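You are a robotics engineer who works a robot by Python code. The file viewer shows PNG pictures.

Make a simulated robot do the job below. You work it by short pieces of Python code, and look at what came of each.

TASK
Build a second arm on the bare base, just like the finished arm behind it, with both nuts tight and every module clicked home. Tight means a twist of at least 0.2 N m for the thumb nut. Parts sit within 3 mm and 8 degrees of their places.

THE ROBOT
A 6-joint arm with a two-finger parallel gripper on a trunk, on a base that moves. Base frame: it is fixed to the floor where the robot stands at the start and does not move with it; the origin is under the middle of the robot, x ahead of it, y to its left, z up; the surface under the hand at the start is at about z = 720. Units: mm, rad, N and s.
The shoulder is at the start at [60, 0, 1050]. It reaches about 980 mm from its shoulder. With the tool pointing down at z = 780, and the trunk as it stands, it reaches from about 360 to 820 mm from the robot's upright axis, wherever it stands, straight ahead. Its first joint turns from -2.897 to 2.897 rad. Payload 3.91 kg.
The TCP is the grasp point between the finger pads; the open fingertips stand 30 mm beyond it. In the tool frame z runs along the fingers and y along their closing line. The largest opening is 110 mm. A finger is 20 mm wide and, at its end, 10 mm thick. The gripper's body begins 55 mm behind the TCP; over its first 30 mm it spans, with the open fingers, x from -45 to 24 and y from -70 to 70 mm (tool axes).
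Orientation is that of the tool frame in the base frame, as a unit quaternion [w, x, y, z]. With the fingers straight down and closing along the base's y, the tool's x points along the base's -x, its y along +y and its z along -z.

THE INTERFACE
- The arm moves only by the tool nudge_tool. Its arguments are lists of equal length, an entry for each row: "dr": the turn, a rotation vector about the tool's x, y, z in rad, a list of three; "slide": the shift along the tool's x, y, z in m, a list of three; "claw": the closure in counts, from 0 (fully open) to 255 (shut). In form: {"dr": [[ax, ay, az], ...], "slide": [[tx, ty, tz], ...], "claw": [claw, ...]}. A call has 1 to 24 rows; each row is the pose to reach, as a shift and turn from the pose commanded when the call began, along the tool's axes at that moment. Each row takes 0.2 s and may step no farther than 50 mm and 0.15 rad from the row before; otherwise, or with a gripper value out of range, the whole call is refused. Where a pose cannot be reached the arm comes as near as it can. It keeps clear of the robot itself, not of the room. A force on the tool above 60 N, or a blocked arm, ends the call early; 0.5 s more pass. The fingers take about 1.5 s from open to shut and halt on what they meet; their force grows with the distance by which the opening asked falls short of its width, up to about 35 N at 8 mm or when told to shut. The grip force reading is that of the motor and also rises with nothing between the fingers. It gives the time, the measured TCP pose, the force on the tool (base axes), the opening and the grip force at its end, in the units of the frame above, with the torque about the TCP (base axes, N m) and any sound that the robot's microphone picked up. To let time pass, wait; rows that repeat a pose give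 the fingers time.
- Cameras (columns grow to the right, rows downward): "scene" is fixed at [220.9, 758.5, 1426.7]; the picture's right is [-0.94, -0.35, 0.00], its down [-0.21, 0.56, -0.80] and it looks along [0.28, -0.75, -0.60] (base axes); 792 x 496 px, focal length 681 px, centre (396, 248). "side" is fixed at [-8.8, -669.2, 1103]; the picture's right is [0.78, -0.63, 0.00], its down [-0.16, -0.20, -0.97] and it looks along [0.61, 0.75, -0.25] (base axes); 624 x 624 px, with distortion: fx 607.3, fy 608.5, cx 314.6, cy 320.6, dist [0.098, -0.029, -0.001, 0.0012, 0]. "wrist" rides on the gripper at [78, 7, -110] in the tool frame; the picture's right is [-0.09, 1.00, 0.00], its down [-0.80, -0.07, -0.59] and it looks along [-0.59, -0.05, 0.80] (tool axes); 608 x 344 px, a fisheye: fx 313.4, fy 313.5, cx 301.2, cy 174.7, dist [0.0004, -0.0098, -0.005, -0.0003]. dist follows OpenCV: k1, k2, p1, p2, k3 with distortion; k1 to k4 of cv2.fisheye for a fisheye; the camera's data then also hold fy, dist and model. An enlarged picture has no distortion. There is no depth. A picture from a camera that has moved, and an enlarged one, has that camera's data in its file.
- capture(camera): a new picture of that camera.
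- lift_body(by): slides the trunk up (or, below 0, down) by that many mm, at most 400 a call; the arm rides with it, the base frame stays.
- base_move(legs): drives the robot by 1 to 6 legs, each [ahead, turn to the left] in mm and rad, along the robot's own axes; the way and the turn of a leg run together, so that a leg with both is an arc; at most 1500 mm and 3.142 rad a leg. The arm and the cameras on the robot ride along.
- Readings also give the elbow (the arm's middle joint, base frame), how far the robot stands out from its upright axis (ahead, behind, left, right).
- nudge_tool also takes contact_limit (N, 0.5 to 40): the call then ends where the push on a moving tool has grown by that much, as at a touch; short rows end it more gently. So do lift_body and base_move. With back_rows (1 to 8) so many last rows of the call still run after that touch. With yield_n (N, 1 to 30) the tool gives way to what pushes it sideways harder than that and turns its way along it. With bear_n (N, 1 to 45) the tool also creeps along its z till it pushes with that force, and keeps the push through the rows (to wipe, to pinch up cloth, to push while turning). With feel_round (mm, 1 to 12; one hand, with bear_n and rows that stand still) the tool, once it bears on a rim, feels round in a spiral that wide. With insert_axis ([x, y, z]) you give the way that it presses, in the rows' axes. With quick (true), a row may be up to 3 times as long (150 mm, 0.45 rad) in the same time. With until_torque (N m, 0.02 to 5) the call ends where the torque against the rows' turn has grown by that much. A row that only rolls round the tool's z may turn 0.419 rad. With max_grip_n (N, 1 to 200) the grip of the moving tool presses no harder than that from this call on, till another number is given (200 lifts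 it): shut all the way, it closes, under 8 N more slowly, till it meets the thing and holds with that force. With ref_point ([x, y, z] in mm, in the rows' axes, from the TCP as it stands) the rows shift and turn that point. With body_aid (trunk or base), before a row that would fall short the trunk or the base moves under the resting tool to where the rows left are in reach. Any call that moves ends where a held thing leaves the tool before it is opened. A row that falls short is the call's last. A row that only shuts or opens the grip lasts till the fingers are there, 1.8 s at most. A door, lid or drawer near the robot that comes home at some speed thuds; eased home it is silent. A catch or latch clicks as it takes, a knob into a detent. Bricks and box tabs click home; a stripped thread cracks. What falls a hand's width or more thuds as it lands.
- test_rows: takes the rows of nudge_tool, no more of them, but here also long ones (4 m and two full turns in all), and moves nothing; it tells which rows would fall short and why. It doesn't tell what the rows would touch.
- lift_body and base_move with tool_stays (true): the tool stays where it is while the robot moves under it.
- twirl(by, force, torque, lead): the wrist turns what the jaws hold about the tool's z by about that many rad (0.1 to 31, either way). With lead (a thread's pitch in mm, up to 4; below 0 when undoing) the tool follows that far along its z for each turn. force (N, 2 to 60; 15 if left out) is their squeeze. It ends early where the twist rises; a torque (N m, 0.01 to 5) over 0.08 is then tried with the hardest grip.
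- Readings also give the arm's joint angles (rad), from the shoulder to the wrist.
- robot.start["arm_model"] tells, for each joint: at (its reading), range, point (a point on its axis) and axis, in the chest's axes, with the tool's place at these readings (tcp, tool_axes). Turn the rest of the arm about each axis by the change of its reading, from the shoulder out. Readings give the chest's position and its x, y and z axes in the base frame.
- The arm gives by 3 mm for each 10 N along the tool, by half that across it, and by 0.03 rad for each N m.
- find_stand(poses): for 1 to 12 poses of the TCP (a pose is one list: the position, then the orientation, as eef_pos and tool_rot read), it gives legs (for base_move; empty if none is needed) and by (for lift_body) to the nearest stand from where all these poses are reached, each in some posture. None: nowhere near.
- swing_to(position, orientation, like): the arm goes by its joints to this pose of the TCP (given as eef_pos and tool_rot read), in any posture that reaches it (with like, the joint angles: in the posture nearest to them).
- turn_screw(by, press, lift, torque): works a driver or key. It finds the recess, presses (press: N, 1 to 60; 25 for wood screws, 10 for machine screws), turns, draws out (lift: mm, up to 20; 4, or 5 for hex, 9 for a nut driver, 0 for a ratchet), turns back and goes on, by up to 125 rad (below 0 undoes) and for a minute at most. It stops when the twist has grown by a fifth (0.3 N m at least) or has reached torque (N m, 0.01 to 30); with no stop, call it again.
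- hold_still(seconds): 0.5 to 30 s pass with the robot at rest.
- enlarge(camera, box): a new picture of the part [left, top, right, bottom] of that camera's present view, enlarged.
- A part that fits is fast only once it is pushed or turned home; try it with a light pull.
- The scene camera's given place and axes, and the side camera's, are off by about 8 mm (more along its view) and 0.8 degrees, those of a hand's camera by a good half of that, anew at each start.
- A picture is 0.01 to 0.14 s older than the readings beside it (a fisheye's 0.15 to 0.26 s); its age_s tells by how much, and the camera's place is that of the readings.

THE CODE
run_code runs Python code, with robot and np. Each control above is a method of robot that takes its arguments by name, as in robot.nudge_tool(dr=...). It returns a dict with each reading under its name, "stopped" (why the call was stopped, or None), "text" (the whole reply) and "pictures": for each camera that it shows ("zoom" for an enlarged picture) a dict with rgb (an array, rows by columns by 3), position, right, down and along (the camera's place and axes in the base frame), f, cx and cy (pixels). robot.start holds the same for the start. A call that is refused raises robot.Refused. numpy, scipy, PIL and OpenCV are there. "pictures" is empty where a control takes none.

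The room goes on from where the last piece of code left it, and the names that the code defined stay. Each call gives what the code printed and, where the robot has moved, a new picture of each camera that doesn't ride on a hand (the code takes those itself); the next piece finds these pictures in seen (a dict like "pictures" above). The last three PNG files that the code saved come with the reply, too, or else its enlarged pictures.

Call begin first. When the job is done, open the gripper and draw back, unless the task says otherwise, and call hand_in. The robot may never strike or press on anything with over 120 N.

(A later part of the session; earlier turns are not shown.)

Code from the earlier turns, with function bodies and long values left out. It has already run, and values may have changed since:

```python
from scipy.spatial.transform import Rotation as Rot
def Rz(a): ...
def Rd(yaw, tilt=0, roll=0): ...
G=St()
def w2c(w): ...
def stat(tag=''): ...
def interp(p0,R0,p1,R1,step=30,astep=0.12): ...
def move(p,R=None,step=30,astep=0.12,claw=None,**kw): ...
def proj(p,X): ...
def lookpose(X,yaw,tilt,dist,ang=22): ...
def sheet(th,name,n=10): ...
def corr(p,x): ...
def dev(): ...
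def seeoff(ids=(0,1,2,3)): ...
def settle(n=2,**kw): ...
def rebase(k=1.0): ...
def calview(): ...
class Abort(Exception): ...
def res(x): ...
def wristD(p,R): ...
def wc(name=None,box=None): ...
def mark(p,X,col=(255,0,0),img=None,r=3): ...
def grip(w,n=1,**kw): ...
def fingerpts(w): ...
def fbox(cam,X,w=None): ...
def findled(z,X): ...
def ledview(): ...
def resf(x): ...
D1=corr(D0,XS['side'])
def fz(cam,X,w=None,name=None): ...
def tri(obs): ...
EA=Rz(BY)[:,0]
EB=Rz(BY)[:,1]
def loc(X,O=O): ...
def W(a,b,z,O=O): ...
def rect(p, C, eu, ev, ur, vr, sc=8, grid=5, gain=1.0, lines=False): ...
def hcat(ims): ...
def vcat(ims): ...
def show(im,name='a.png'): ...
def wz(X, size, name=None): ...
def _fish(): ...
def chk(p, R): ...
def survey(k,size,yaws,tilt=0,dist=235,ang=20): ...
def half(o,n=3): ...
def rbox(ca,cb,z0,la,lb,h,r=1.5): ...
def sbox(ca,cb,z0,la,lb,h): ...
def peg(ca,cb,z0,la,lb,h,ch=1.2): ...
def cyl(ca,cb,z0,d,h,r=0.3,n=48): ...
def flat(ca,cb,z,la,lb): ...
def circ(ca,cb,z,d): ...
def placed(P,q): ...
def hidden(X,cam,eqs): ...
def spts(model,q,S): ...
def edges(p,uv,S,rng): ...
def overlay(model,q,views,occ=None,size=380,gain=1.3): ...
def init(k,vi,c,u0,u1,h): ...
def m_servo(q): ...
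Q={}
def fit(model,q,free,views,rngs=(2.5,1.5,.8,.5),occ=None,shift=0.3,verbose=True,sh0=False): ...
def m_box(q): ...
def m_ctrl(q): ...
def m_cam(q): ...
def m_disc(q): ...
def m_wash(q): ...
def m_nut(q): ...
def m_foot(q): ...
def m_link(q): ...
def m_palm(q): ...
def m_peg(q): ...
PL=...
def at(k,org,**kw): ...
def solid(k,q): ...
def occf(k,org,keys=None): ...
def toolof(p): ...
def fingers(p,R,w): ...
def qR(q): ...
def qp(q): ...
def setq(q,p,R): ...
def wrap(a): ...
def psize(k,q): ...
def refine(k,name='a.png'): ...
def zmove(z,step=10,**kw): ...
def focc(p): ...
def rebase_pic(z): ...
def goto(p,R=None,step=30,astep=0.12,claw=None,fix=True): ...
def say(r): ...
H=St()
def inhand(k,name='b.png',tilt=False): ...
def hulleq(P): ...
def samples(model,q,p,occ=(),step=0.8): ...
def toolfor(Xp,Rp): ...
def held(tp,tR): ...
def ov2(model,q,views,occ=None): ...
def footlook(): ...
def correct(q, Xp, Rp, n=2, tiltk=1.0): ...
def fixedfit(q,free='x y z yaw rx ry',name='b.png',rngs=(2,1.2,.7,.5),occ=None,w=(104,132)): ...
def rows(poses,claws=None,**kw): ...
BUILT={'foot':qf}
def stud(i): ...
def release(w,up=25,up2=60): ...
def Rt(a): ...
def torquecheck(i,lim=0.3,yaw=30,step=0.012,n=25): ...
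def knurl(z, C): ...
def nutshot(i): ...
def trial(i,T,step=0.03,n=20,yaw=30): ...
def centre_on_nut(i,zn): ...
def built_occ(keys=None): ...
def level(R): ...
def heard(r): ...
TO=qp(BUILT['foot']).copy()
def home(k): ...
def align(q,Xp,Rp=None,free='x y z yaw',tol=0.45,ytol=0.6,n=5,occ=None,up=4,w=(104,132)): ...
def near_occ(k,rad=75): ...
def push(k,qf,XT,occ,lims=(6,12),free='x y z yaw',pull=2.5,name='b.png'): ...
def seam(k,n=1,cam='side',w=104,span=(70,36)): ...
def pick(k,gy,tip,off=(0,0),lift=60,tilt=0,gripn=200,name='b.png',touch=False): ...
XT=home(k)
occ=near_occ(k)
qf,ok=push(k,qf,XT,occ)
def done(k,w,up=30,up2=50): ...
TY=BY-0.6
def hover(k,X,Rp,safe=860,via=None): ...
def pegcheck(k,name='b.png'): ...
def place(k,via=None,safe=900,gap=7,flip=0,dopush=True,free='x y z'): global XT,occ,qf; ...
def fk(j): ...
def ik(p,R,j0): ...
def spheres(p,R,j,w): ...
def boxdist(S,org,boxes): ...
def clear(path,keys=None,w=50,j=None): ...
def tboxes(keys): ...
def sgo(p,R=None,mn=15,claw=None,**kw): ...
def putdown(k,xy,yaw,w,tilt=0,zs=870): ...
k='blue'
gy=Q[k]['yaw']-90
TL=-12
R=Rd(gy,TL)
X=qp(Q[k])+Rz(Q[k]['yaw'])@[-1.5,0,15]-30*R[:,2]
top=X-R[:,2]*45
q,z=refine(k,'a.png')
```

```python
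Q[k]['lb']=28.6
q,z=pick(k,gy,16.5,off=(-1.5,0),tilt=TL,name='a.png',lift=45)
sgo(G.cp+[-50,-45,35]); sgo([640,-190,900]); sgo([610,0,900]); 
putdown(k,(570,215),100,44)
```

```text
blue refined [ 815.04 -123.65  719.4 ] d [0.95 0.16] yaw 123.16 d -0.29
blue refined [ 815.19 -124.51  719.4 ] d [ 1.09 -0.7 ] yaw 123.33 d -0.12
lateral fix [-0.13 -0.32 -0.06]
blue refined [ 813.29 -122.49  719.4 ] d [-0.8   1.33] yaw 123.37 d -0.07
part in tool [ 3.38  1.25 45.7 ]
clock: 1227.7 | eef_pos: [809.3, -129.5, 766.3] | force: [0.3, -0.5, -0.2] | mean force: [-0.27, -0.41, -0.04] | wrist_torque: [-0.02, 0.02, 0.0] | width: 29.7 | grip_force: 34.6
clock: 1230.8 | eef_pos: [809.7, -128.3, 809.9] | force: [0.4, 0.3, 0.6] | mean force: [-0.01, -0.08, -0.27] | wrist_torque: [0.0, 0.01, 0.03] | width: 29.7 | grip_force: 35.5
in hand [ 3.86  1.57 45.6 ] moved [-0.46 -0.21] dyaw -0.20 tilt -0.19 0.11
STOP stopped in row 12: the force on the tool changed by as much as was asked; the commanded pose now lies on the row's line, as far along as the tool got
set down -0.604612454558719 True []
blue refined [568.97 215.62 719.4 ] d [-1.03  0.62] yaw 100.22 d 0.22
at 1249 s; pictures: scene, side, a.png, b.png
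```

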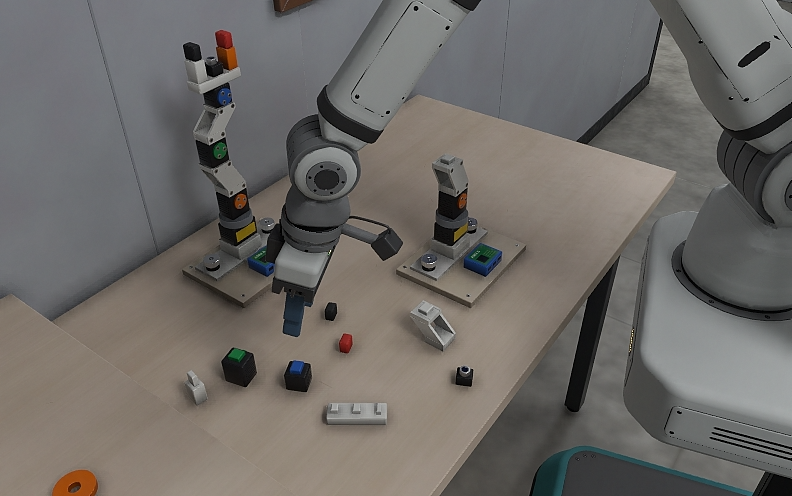

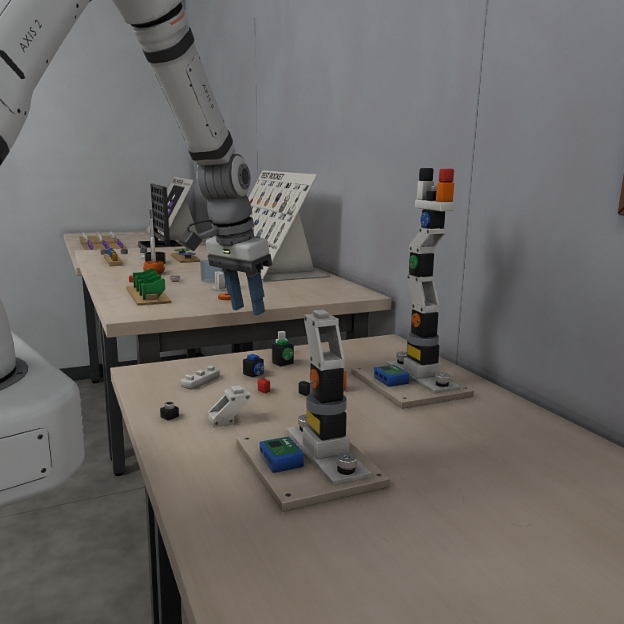

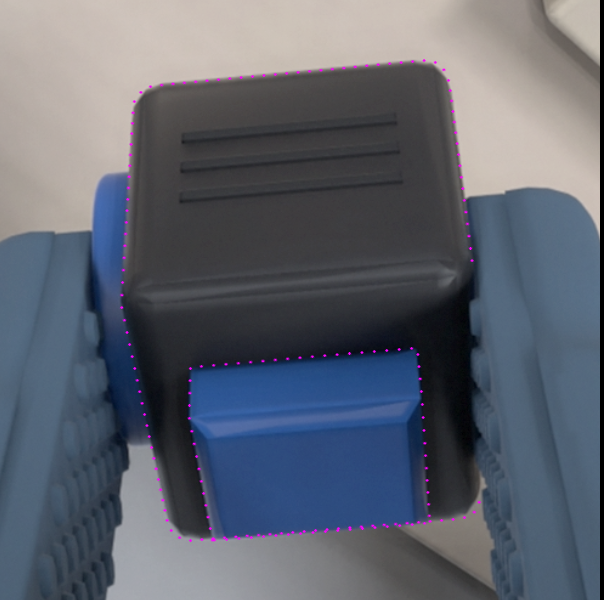

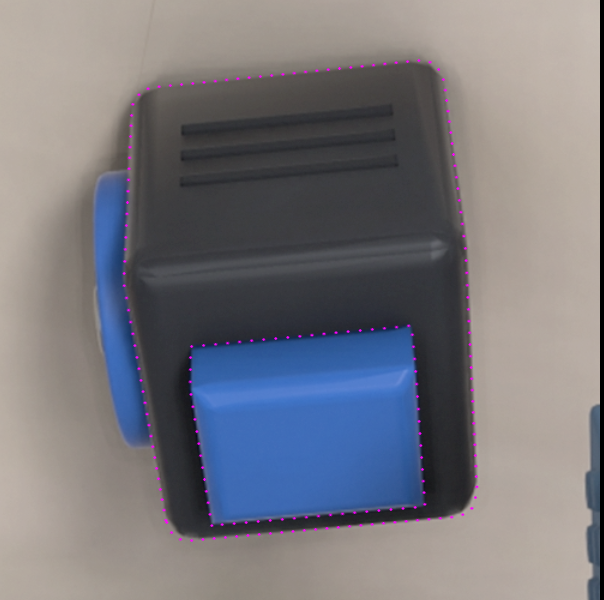

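```python
zb=wz(qp(Q['blue'])+[0,0,18],70)
k='green'; gy=Q[k]['yaw']-90
sgo([Q[k]['x'],Q[k]['y'],870],Rd(gy),claw=w2c(44))
Vb=[zb,fz('side',qp(Q['blue'])+[0,0,18]),fz('scene',qp(Q['blue'])+[0,0,18])]; Q['blue']=fit(m_servo,Q['blue'],'x y yaw la lb h pa pb ph'.split(),Vb,rngs=(1.5,1,.6,.5))
sgo([Q[k]['x'],Q[k]['y'],820])
q,z=pick(k,gy,8,off=(-1.5,0),name='a.png',lift=80)
sgo([600,150,1000],Rd(-50)); 
ok=place(k,safe=1000)
```

```text
{'x': 569.52, 'y': 215.85, 'yaw': 100.22, 'la': 27.68, 'lb': 29.03, 'h': 29.76, 'pa': 18.02, 'pb': 13.86, 'ph': 6.67} inl 0.87 sh [[0.3, 1.1], [-0.1, -0.1], [0.4, -0.4]]
green refined [648.75 232.35 719.4 ] d [ 0.05 -0.62] yaw 88.41 d -0.27
green refined [648.23 232.67 719.4 ] d [-0.48 -0.29] yaw 88.94 d 0.26
lateral fix [-0.47 -0.35 -0.  ]
green refined [647.79 232.37 719.4 ] d [-0.91 -0.59] yaw 88.60 d -0.08
part in tool [ 0.77  1.43 37.73]
clock: 1258.9 | eef_pos: [650.1, 229.4, 758.5] | force: [0.2, 0.1, 0.8] | mean force: [0.26, -0.26, 0.03] | wrist_torque: [-0.03, -0.02, -0.01] | width: 32.3 | grip_force: 34.8
clock: 1262.3 | eef_pos: [650.6, 229.7, 837.8] | force: [-0.7, -0.9, -0.1] | mean force: [-0.19, 0.17, -0.55] | wrist_torque: [0.02, -0.01, 0.02] | width: 32.3 | grip_force: 35.1
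in hand [ 0.9   1.49 37.73] moved [-0.13 -0.01] dyaw -0.10 tilt 0.18 -0.25
 p [ 464.5 -100.9  961.5] yaw -106.42 z [0.002, -0.003, -1.0] F [-0.9, 0.4, 0.1] T [0.02, 0.0, -0.01] w 32.3 g 34.5 stop None {}
[0.244, 0.281, 0.0, 2.154, -0.002, 0.702, 1.613]
fixed: off [-0.6   0.77 13.77] yaw -0.81 tilt 0.00 0.00
fixed: off [ 0.51  0.01 11.6 ] yaw -0.62 tilt 0.00 0.00
yaw by the tool -0.21
STOP stopped in row 17: the force on the tool changed by as much as was asked; the commanded pose now lies on the row's line, as far along as the tool got
push 6 dz -10.9 stopped ['heard: snap'] [-0.62, 0.33, 0.85] [0.02, 0.01, 0.02]
fixed: off [0.35 0.31 0.98] yaw -0.62 tilt 0.00 0.00
STOP stopped in row 8: the force on the tool changed by as much as was asked; the commanded pose now lies on the row's line, as far along as the tool got
push 12 dz 0.0 stopped [] [-0.16, 0.39, 0.45] [0.0, 0.03, 0.05]
fixed: off [0.36 0.35 0.97] yaw -0.62 tilt 0.00 0.00
STOP stopped in row 4: the force on the tool changed by as much as was asked; the commanded pose now lies on the row's line, as far along as the tool got
pull held [] [0.62, 0.42, -2.26]
fixed: off [-0.05 -0.08  1.04] yaw -0.62 tilt 0.00 0.00
OK
at 1282 s; pictures: scene, side, a.png, b.png
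```

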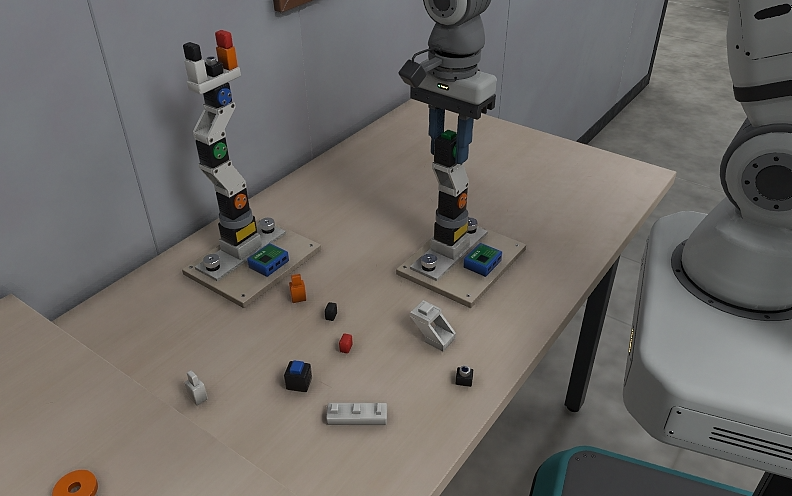

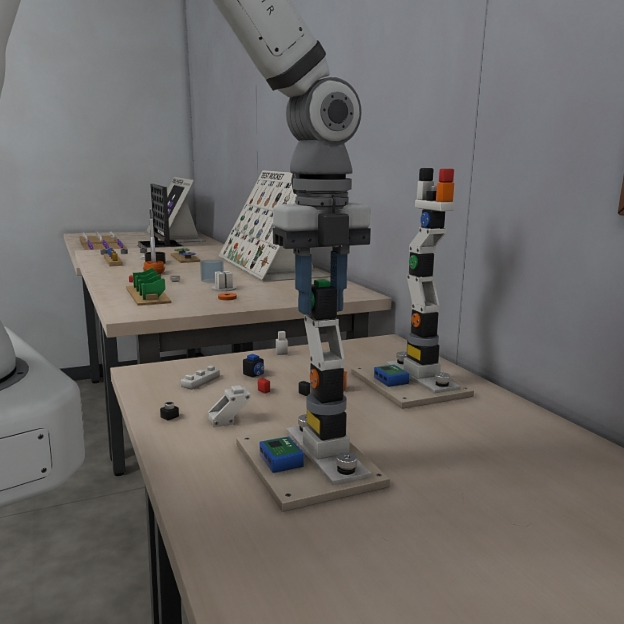

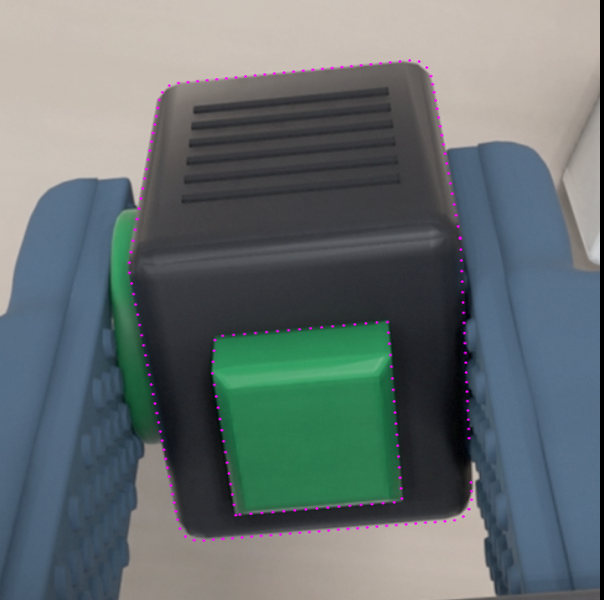

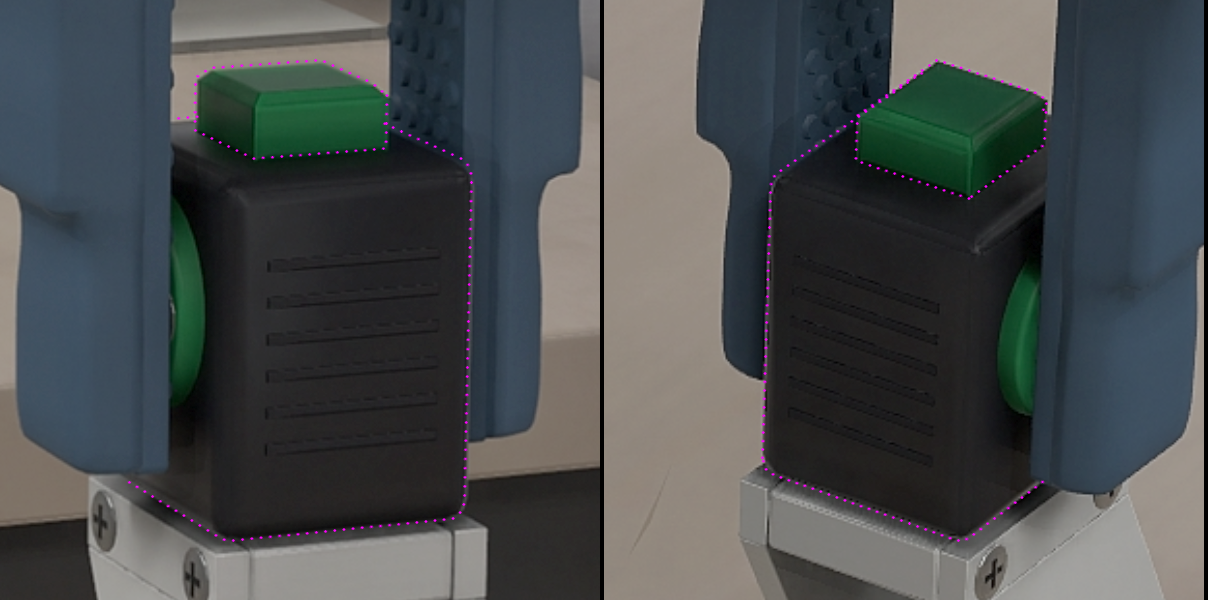

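```python
def push(k,qf,XT,occ,lims=(6,10),free='x y z',pull=2.5,name='b.png'):
    snap=False
    for lim in lims:
        gap=qf['z']-XT[2]; z0=G.p[2]; n=max(gap,0)+lim*0.3+2.5
        r=move(G.cp+[0,0,-n],step=0.8,contact_limit=lim); h=heard(r); r2=settle(3); h+=heard(r2); snap|=any('snap' in x or 'click' in x for x in h)
        print('push',lim,'dz %.1f'%(G.p[2]-z0),'stopped' if r['stopped'] else 'NOT stopped',h,r2.get('mean force'),r2['wrist_torque'])
        dz=np.clip(G.p[2]-z0,-gap,0) if not snap else -gap
        qf=fixedfit(setq(qf,qp(qf)+[0,0,dz],qR(qf)),free,occ=occ,name=name)
        if snap: break
        if qf['z']-XT[2]>3: print('BLOCKED'); return qf,False
    if snap and pull:
        r=move(G.cp+[0,0,3.6],step=0.4,contact_limit=pull); r2=settle(3); print('pull','held' if r['stopped'] else 'CAME UP',heard(r),r2.get('mean force'))
        q2=fixedfit(qf,free,occ=occ,name=name); 
        return q2,bool(r['stopped']) and abs(q2['z']-qf['z'])<0.6
    return qf,False
done(k,44,up=48,up2=15)
k='slink'; gy=Q[k]['yaw']-90; e=Rz(Q[k]['yaw'])@[0,-6,0]
sgo([480,90,1020],Rd(gy),claw=w2c(46)); H.k='green'; BUILT['green']=fixedfit(BUILT['green'],'x y z yaw',occ=occ,name=None)
sgo(qp(Q[k])+e+[0,0,190]); sgo(qp(Q[k])+e+[0,0,105])
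q,z=pick(k,gy,6,off=(0,-6),name='a.png',lift=80)
sgo([480,90,1040],Rd(-50))
ok=place(k,safe=1040)
```

```text
fixed: off [0.03 0.07 1.01] yaw -0.70 tilt 0.00 0.00
slink refined [416.67  72.6  719.4 ] d [-0.61  0.21] yaw 73.50 d 0.19
slink refined [416.37  72.6  719.4 ] d [-0.91  0.2 ] yaw 73.42 d 0.11
lateral fix [-0.19 -0.21 -0.  ]
slink refined [417.69  72.36 719.4 ] d [ 0.41 -0.03] yaw 73.32 d 0.01
part in tool [ 5.36  0.77 36.51]
clock: 1301.4 | eef_pos: [421.8, 69.4, 755.6] | force: [0.3, 1.0, 1.2] | mean force: [-0.27, 0.28, 0.79] | wrist_torque: [0.02, 0.02, 0.0] | width: 31.2 | grip_force: 35.3
clock: 1304.7 | eef_pos: [422.4, 70.1, 835.6] | force: [0.2, -1.1, 0.6] | mean force: [0.47, 0.14, 0.07] | wrist_torque: [0.03, 0.0, 0.02] | width: 31.2 | grip_force: 35.2
in hand [ 5.14 -0.11 36.51] moved [ 0.17 -0.18] dyaw 0.32 tilt -0.00 0.07
 p [ 463.9 -106.3 1001.1] yaw -105.85 z [-0.003, 0.0, -1.0] F [-0.5, 0.2, -0.5] T [0.0, -0.03, 0.0] w 31.2 g 35.1 stop None {}
[0.255, 0.216, 0.0, 2.11, -0.003, 0.815, 1.595]
fixed: off [-0.74  0.38 15.13] yaw -0.32 tilt 0.00 0.00
fixed: off [ 0.74  0.27 11.7 ] yaw -0.57 tilt 0.00 0.00
fixed: off [ 0.29 -0.27 10.51] yaw -0.59 tilt 0.00 0.00
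yaw by the tool -0.30
STOP stopped in row 17: the force on the tool changed by as much as was asked; the commanded pose now lies on the row's line, as far along as the tool got
push 6 dz -7.4 stopped ['heard: snap'] [-0.16, -0.15, 1.16] [0.0, 0.02, -0.02]
fixed: off [0.02 0.16 0.95] yaw -0.59 tilt 0.00 0.00
STOP stopped in row 6: the force on the tool changed by as much as was asked; the commanded pose now lies on the row's line, as far along as the tool got
pull held [] [-0.37, 0.29, 0.21]
fixed: off [0.05 0.08 0.97] yaw -0.59 tilt 0.00 0.00
OK
at 1323 s; pictures: scene, side, a.png, b.png
```

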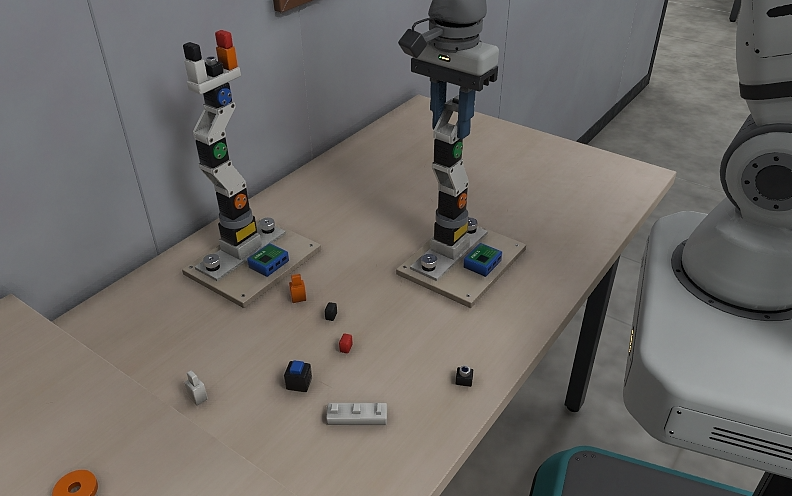

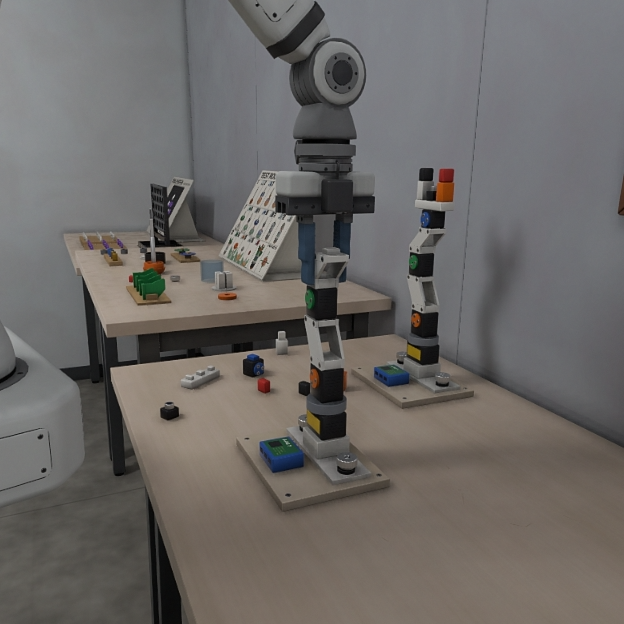

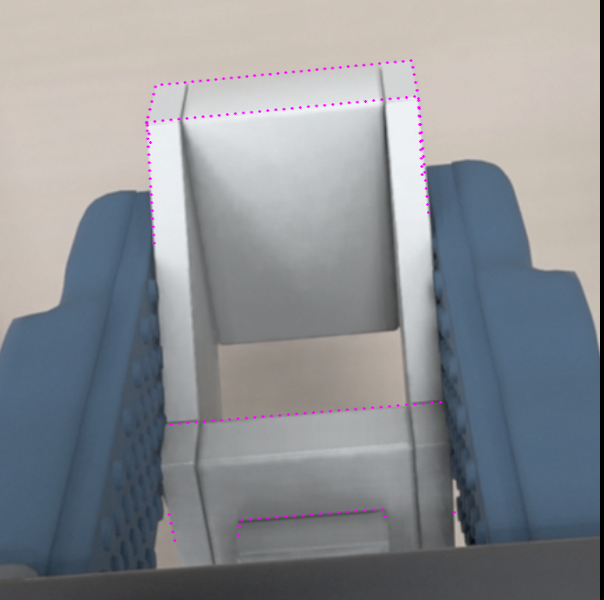

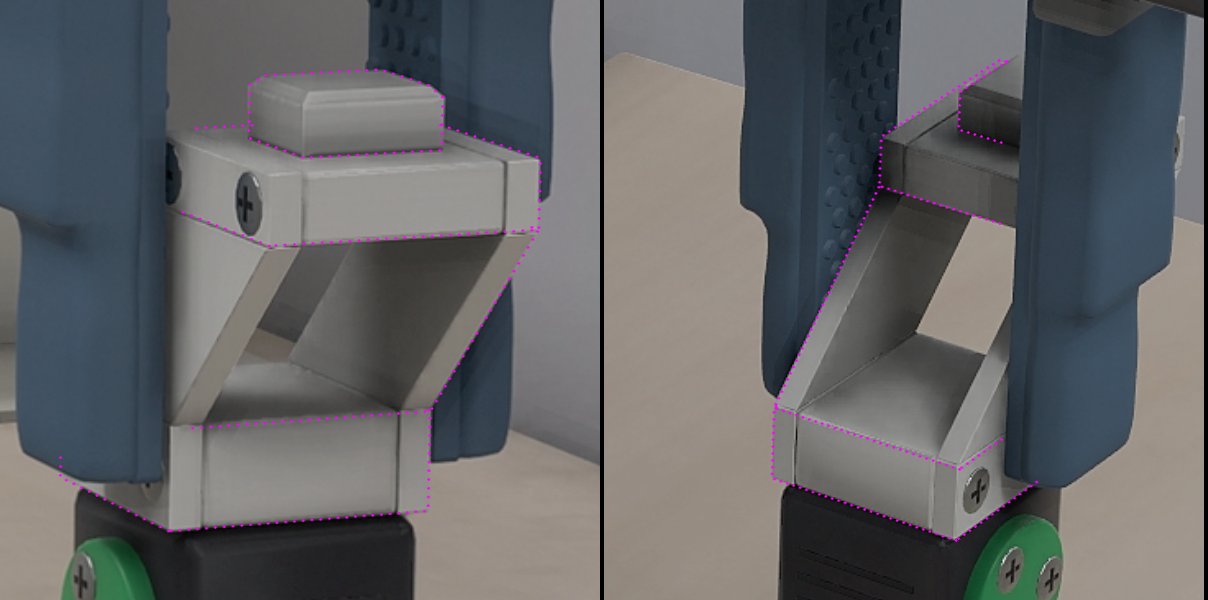

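```python
done(k,44,up=55,up2=15)
k='blue'; gy=Q[k]['yaw']-90
sgo([540,130,1060],Rd(gy),claw=w2c(44)); H.k='slink'; BUILT['slink']=fixedfit(BUILT['slink'],'x y z yaw',occ=occ,name=None)
sgo(qp(Q[k])+[0,0,190]); sgo(qp(Q[k])+[0,0,95])
q,z=pick(k,gy,6,off=(-1.5,0),name='a.png',lift=80)
sgo([540,130,1085],Rd(-50))
ok=place(k,safe=1085)
```

```text
fixed: off [-0.02  0.37  0.96] yaw -1.17 tilt 0.00 0.00
blue refined [570.08 216.23 719.4 ] d [0.56 0.38] yaw 100.31 d 0.10
blue refined [568.77 214.75 719.4 ] d [-0.74 -1.09] yaw 100.05 d -0.17
lateral fix [-0.53  0.33 -0.  ]
blue refined [569.29 216.89 719.4 ] d [-0.23  1.04] yaw 99.87 d -0.35
part in tool [ 0.19  1.26 35.83]
clock: 1343.7 | eef_pos: [570.0, 214.4, 753.8] | force: [0.4, -0.7, 0.0] | mean force: [-0.04, 0.04, -0.21] | wrist_torque: [0.02, 0.05, -0.02] | width: 30.3 | grip_force: 34.8
clock: 1347.2 | eef_pos: [568.6, 215.1, 834.9] | force: [-0.1, -0.5, -0.2] | mean force: [-0.25, 0.19, -0.29] | wrist_torque: [0.02, 0.0, 0.03] | width: 30.3 | grip_force: 34.8
in hand [ 0.19  1.3  35.83] moved [ 0.04 -0.2 ] dyaw -0.01 tilt -0.17 0.07
 p [ 459.4 -126.  1045.5] yaw -105.37 z [0.005, 0.004, -1.0] F [0.1, 1.1, -0.6] T [-0.03, 0.01, -0.01] w 30.3 g 35.1 stop None {}
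[0.309, 0.15, 0.0, 2.059, 0.007, 0.929, 1.527]
fixed: off [-0.23  1.02 15.56] yaw -0.38 tilt 0.00 0.00
fixed: off [-0.72  0.63 11.15] yaw -0.58 tilt 0.00 0.00
fixed: off [-0.02 -0.14 11.28] yaw -0.59 tilt 0.00 0.00
yaw by the tool -0.26
STOP stopped in row 17: the force on the tool changed by as much as was asked; the commanded pose now lies on the row's line, as far along as the tool got
push 6 dz -8.5 stopped ['heard: snap'] [-0.71, 0.55, 0.51] [0.14, 0.08, 0.01]
fixed: off [-0.43  0.22  1.5 ] yaw -0.59 tilt 0.00 0.00
STOP stopped in row 6: the force on the tool changed by as much as was asked; the commanded pose now lies on the row's line, as far along as the tool got
pull held [] [-0.41, 0.2, 0.29]
fixed: off [-0.53  0.62  1.51] yaw -0.59 tilt 0.00 0.00
OK
at 1367 s; pictures: scene, side, a.png, b.png
```

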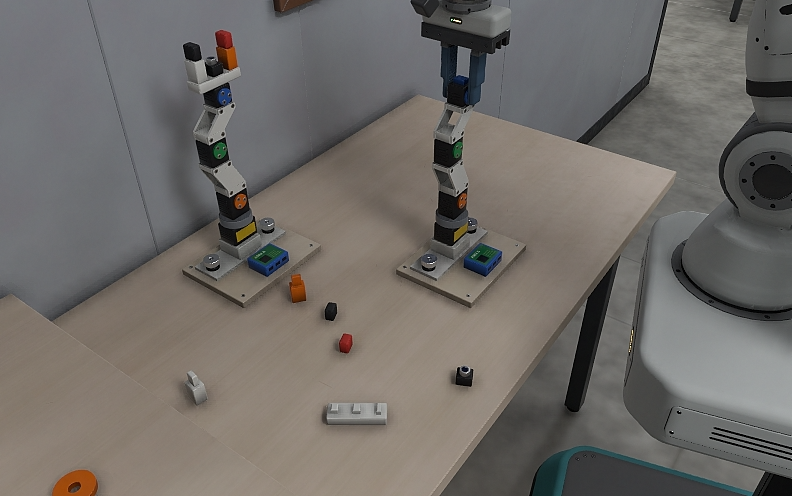

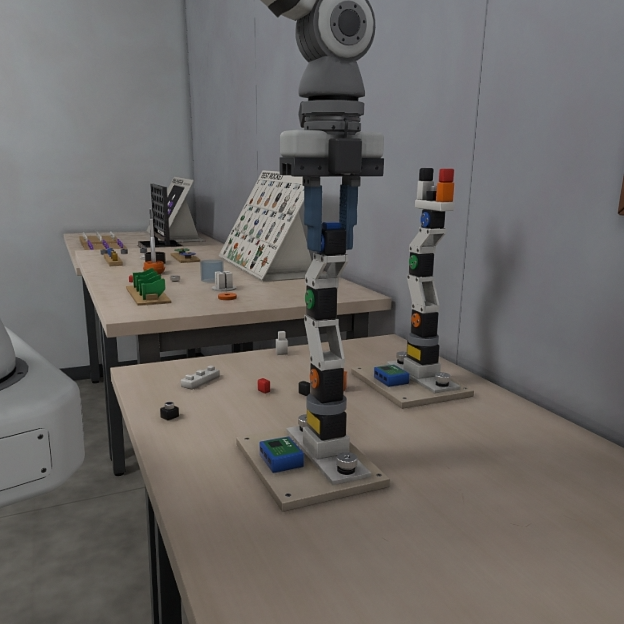

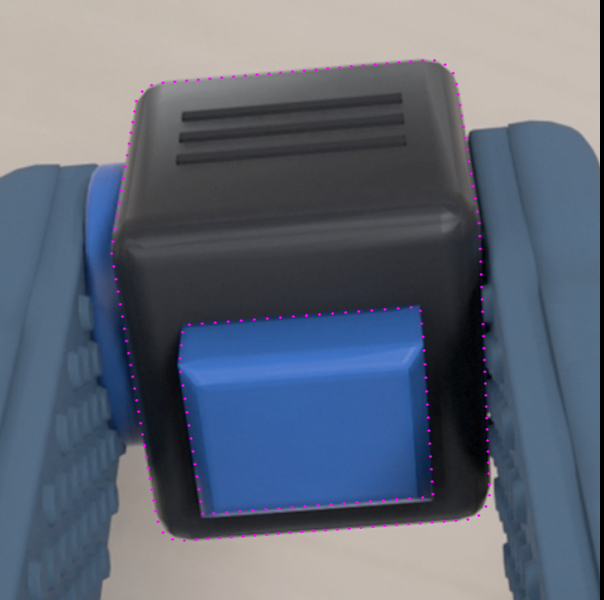

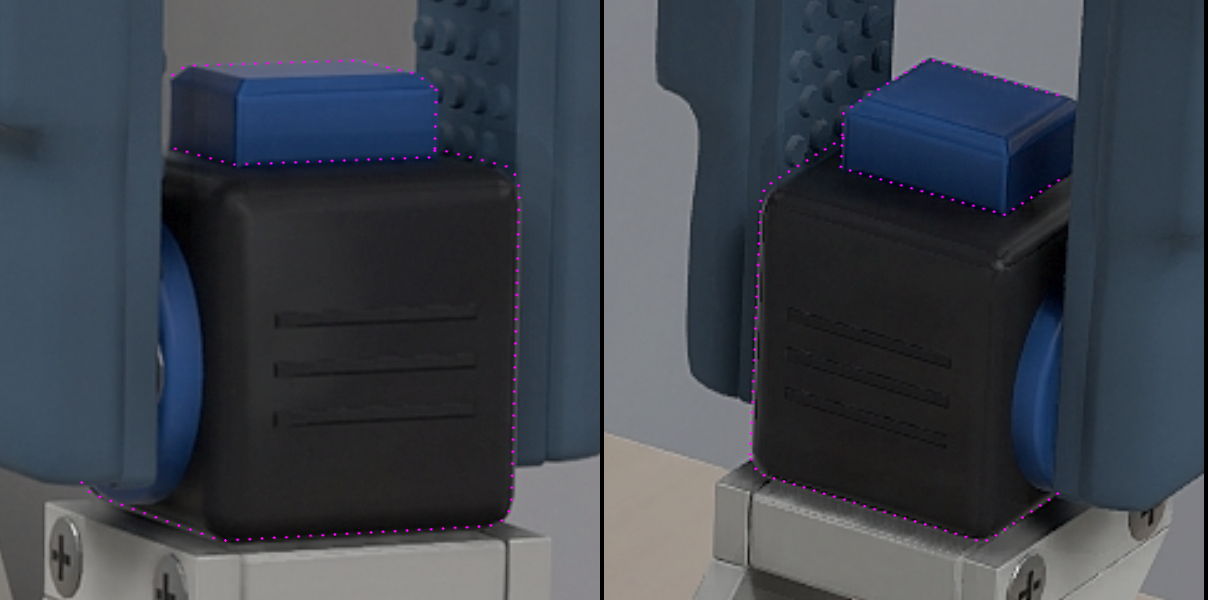

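```python
done(k,42,up=42,up2=15)
k='ofinger'; gy=Q[k]['yaw']+90
sgo([560,90,1090],Rd(gy),claw=w2c(35)); H.k='blue'; BUILT['blue']=fixedfit(BUILT['blue'],'x y z yaw',occ=occ,name=None)
sgo([625,70,900]); sgo(qp(Q[k])+[0,0,105])
q,z=pick(k,gy,5,name='a.png',lift=70,gripn=25)
sgo([600,80,900]); sgo([540,60,1160]); sgo([430,-200,1160])
d=D1['position']-np.array([360,-290,1150]); d[2]=0; d/=np.linalg.norm(d); ax=np.cross([0,0,-1.],d); Rv=Rot.from_rotvec(ax*np.radians(50)).as_matrix()@Rd(-45)
print(clear(interp(G.cp,G.cR,np.array([360,-290,1150.]),Rv,25,.15)))
```

```text
fixed: off [-0.56  0.14  1.39] yaw -1.38 tilt 0.00 0.00
ofinger refined [648.84  62.55 719.4 ] d [-0.49  0.17] yaw -143.55 d 0.20
ofinger refined [648.8   62.12 719.4 ] d [-0.53 -0.26] yaw -143.84 d -0.09
lateral fix [-0.34 -0.14 -0.  ]
ofinger refined [649.52  62.28 719.4 ] d [ 0.2  -0.09] yaw -143.32 d 0.42
part in tool [-0.26  0.68 34.97]
clock: 1385.3 | eef_pos: [648.3, 60.6, 753.9] | force: [-0.4, -0.7, -0.5] | mean force: [0.24, 0.17, 0.19] | wrist_torque: [0.02, -0.02, -0.02] | width: 21.8 | grip_force: 22.8
clock: 1388.4 | eef_pos: [648.7, 60.9, 823.5] | force: [0.0, -0.3, -0.1] | mean force: [-0.1, -0.23, -0.18] | wrist_torque: [0.0, 0.01, -0.01] | width: 21.8 | grip_force: 22.9
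in hand [-0.68 -0.04 34.97] moved [ 0.21 -0.36] dyaw -0.29 tilt 0.37 0.04
{'tower': 111, 'model': 313, 'err': np.float64(0.0), 'j4': (np.float64(1.84), np.float64(1.93)), 'j6': np.float64(1.29), 'j5': np.float64(0.8), 'j7': (np.float64(0.48), np.float64(0.64))}
at 1397 s; pictures: scene, side, a.png
```

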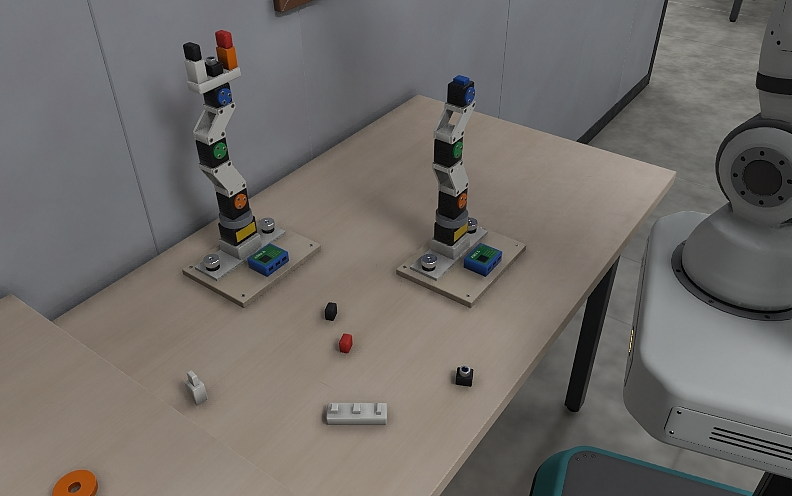

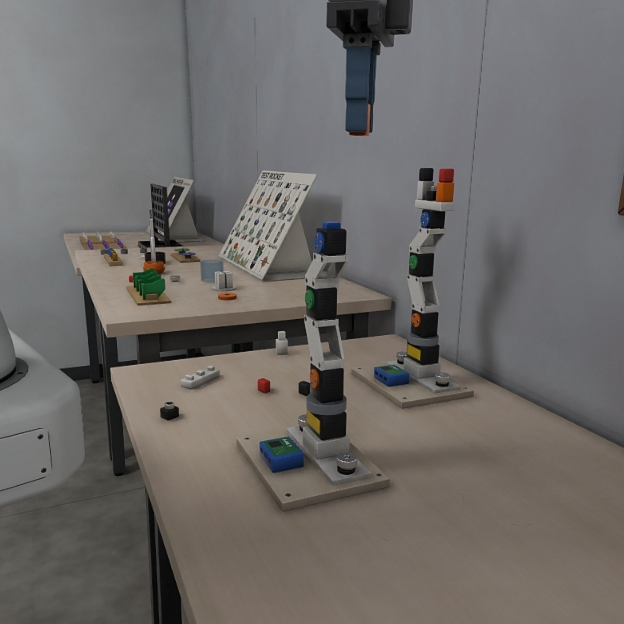

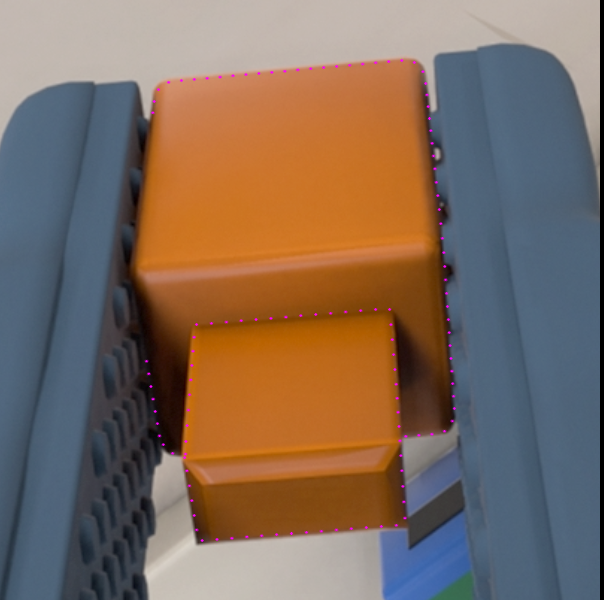

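```python
sgo([360,-290,1150],Rv); q=held(G.p,G.R); zz=fz('side',qp(q),104)
im=rect(zz,qp(q),qR(q)[:,0],qR(q)[:,1],(-18,18),(-16,16),sc=18,grid=2,gain=1.7)
show(hcat([(255*(zz['rgb']/255.)**.65).astype(np.uint8),im]),'a.png'); stat()
```

```text
p [ 361.5 -290.2 1150.1] yaw -45.23 z [-0.537, -0.549, -0.641] F [-0.2, -0.5, 0.1] T [-0.01, -0.02, -0.02] w 21.8 g 23.8 stop None {}
at 1399 s; pictures: scene, side, a.png
```

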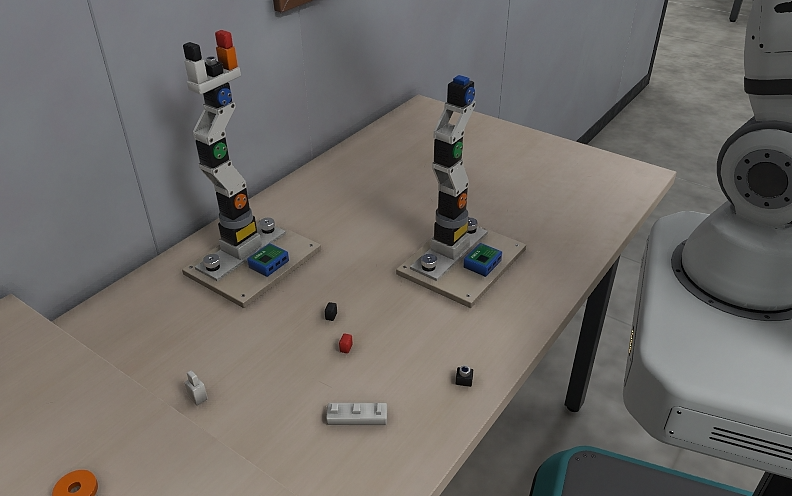

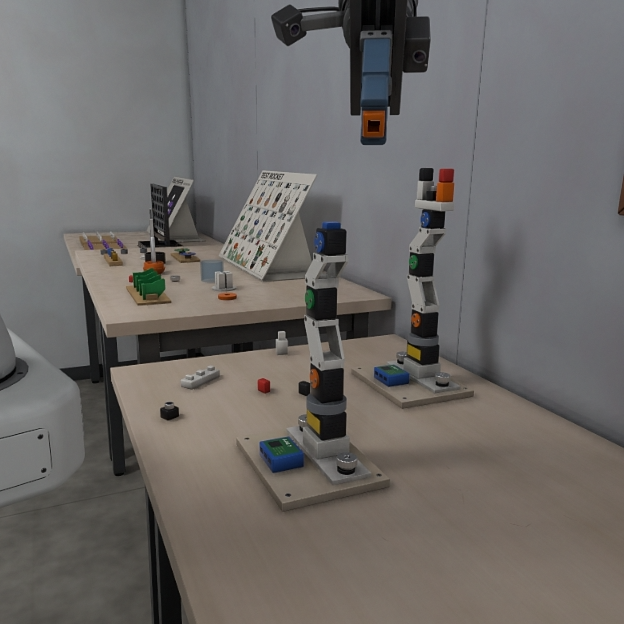

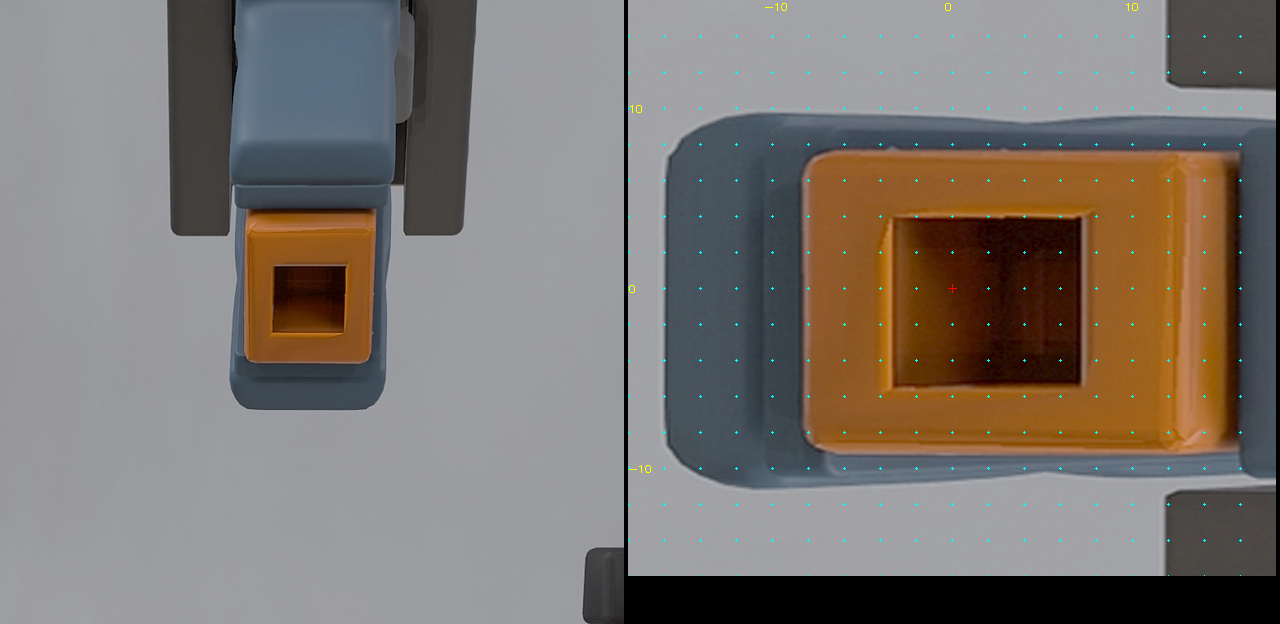

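```python
sgo([430,-200,1160],Rd(-45)); sgo([540,60,1160],Rd(-20)); sgo([610,170,950],Rd(0))
putdown(k,(615,175),-90,35)
k='palm'; gy=Q[k]['yaw']-90
sgo(qp(Q[k])+[0,0,160],Rd(gy),claw=w2c(40)); sgo(qp(Q[k])+[0,0,85])
q,z=pick(k,gy,3,name='a.png',lift=80)
sgo([520,150,1115],Rd(-50))
TO[:2]+=(-0.3*EA+0.15*EB)[:2]; PL['palm']=(0,-6,293.3)
ok=place(k,safe=1115,dopush=False)
```

```text
STOP stopped in row 14: the force on the tool changed by as much as was asked; the commanded pose now lies on the row's line, as far along as the tool got
set down -1.0686585051673774 True []
ofinger refined [615.7  175.76 719.4 ] d [0.7  0.76] yaw -89.79 d 0.21
palm refined [474.74 240.71 719.4 ] d [0.55 0.03] yaw 110.30 d 0.12
palm refined [474.83 239.91 719.4 ] d [ 0.64 -0.77] yaw 110.17 d -0.02
lateral fix [-0.15  0.18  0.  ]
palm refined [475.25 239.83 719.4 ] d [ 1.06 -0.85] yaw 110.22 d 0.04
part in tool [-0.21  0.2  33.2 ]
clock: 1431.0 | eef_pos: [476.1, 239.3, 751.7] | force: [-0.6, -1.1, 0.6] | mean force: [0.12, 0.24, 0.05] | wrist_torque: [0.0, -0.03, 0.02] | width: 25.3 | grip_force: 34.4
clock: 1434.4 | eef_pos: [474.9, 238.4, 832.5] | force: [0.8, -0.4, -1.4] | mean force: [-0.03, -0.23, -0.38] | wrist_torque: [0.04, 0.0, -0.02] | width: 25.3 | grip_force: 35.0
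in hand [-0.11 -0.04 33.19] moved [-0.08 -0.07] dyaw 0.21 tilt -0.07 -0.14
 p [ 460.3 -125.4 1070.4] yaw -105.85 z [-0.007, -0.008, -1.0] F [1.0, -0.1, 0.0] T [-0.03, -0.01, -0.03] w 25.3 g 35.9 stop None {}
[0.3, 0.124, 0.0, 2.012, -0.009, 1.009, 1.553]
fixed: off [-0.35  1.35 14.2 ] yaw -0.50 tilt 0.00 0.00
fixed: off [-0.11 -0.56 11.22] yaw -0.59 tilt 0.00 0.00
fixed: off [ 0.03 -0.38 11.13] yaw -0.60 tilt 0.00 0.00
fixed: off [-0.39  0.63 11.83] yaw -0.60 tilt 0.00 0.00
fixed: off [-0.53 -0.31 11.07] yaw -0.60 tilt 0.00 0.00
yaw by the tool 0.10
not pushed [-0.2  -0.33 10.37]
at 1451 s; pictures: scene, side, a.png, b.png
```

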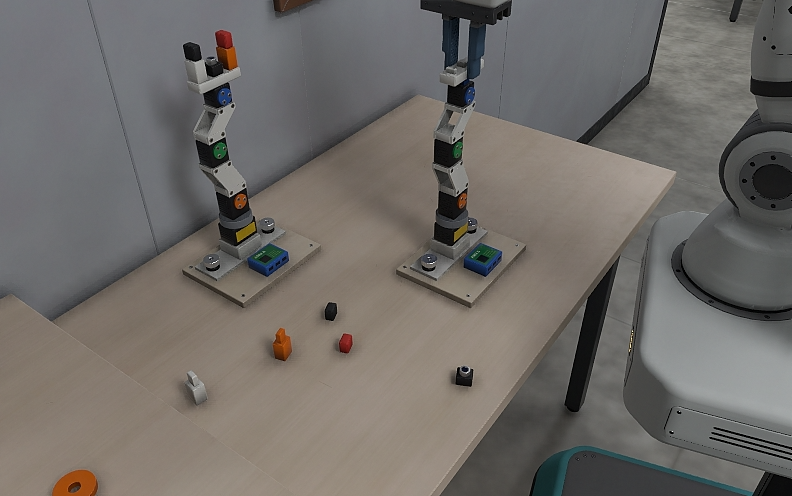

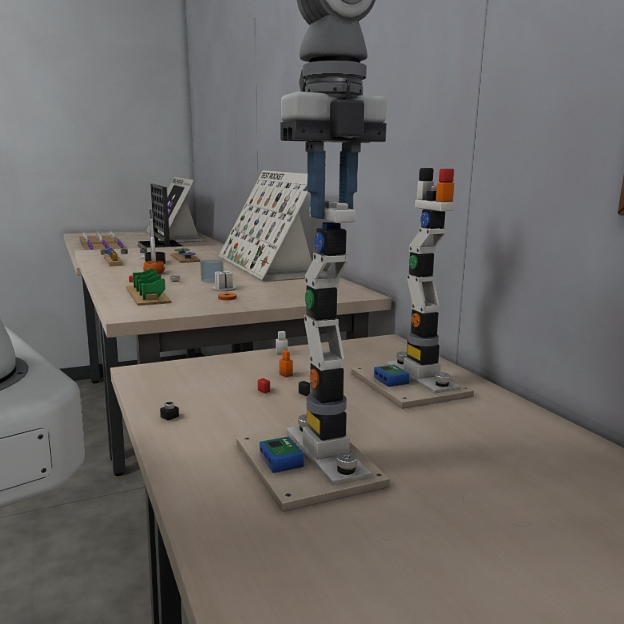

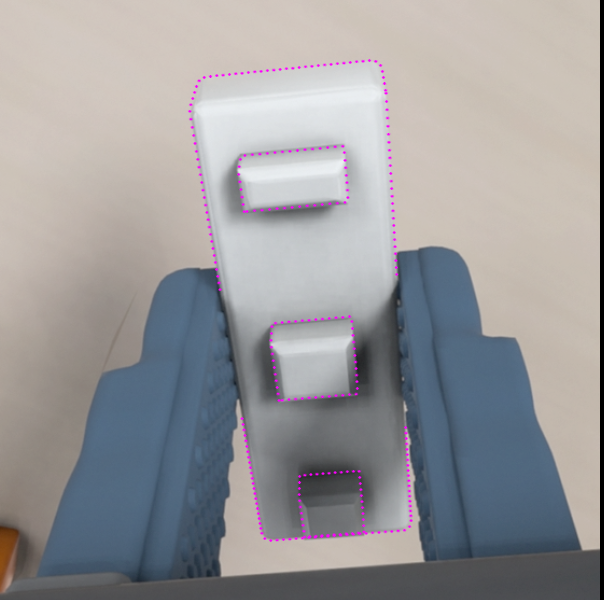

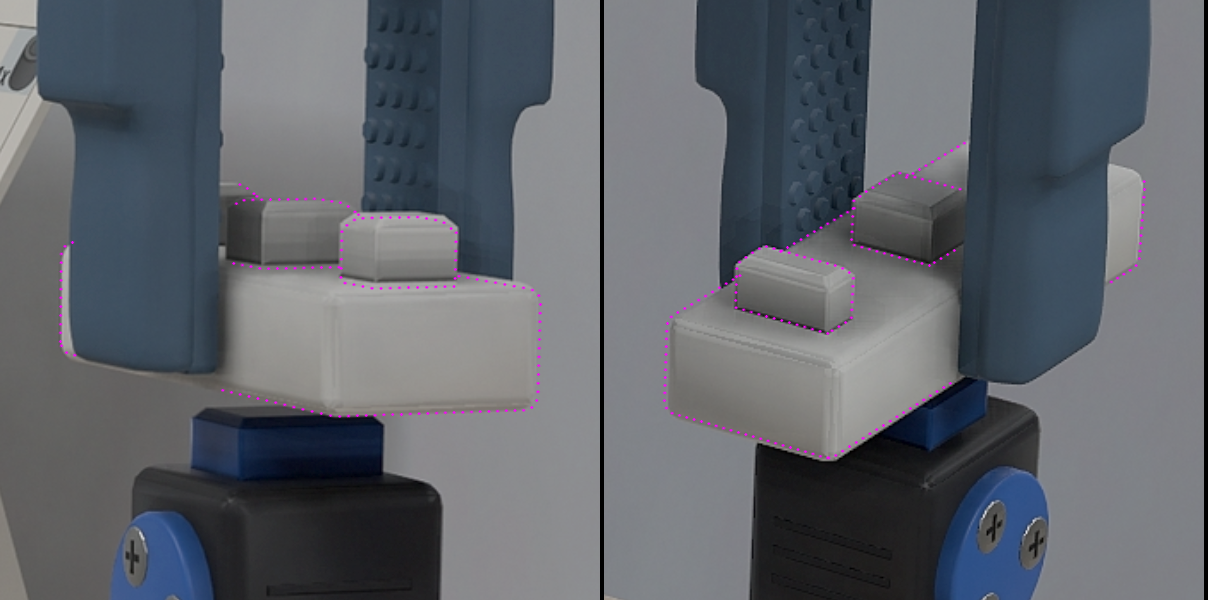

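```python
def levelhand(q):
    # take out the lean that the reading shows, about the part's origin
    qq=held(G.p,G.R); rv=Rot.from_matrix(level(qR(qq))@qR(qq).T).as_rotvec(); print('lean',np.degrees(rv))
    if np.linalg.norm(rv)>0.005:
        dR=Rot.from_rotvec(rv*.8).as_matrix(); o=G.cR@H.p; p=G.cp+o-dR@o; R=dR@G.cR
        rows([(p+[0,0,3],R),(p+[0,0,3],R),(p,R),(p,R)]); settle(2); q=fixedfit(q,'x y z',occ=occ)
    return q
def place(k,via=None,safe=900,gap=7,flip=0,dopush=True,free='x y z',dz=0.7):
    global qf,occ,XT
    XT=home(k)+[0,0,dz]; occ=near_occ(k); Rp=Rz(TY+flip)
    q=hover(k,XT+[0,0,gap+6],Rp,safe=safe,via=via); stat(); print(G.r['joint angles']); q['yaw']=held(G.p,G.R)['yaw']
    qf=fixedfit(q,free=free,occ=occ,rngs=(2.5,2,1.2,.7,.5)); qf=levelhand(qf); qf=align(qf,XT+[0,0,gap+3.5],Rp,occ=occ,free=free)
    e=qp(qf)-XT; print('yaw by the tool %.2f'%wrap(held(G.p,G.R)['yaw']-TY-flip)); stat()
    if not dopush or np.hypot(*e[:2])>0.9: print('not pushed',e); return False
    qf,ok=push(k,qf,XT,occ,free=free); print('OK' if ok else 'NOT OK'); return ok
qf=levelhand(qf); qf=align(qf,XT+[0,0,10.5],Rz(TY),occ=occ,free='x y z'); stat()
if np.hypot(*(qp(qf)-XT)[:2])<.9: qf,ok=push(k,qf,XT,occ); print(ok)
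```

```text
lean [ 0.44 -0.39 -0.  ]
fixed: off [-0.46 -0.51 10.79] yaw -0.60 tilt 0.00 0.00
fixed: off [-1.11 -0.55 11.04] yaw -0.60 tilt 0.00 0.00
fixed: off [ 0.14  0.16 11.73] yaw -0.60 tilt 0.00 0.00
fixed: off [-0.42 -0.34 11.06] yaw -0.60 tilt 0.00 0.00
 p [ 459.6 -127.2 1068. ] yaw -105.85 z [0.001, 0.006, -1.0] F [0.4, 0.5, 0.3] T [0.02, -0.03, -0.01] w 25.3 g 35.8 stop None {}
STOP stopped in row 17: the force on the tool changed by as much as was asked; the commanded pose now lies on the row's line, as far along as the tool got
push 6 dz -9.9 stopped ['heard: snap'] [0.19, -0.23, 1.11] [-0.04, -0.02, -0.03]
fixed: off [-0.78 -0.4   1.17] yaw -0.60 tilt 0.00 0.00
STOP stopped in row 6: the force on the tool changed by as much as was asked; the commanded pose now lies on the row's line, as far along as the tool got
pull held [] [0.17, -0.32, 0.16]
fixed: off [-0.6  -0.37  1.24] yaw -0.60 tilt 0.00 0.00
True
at 1465 s; pictures: scene, side, b.png
```

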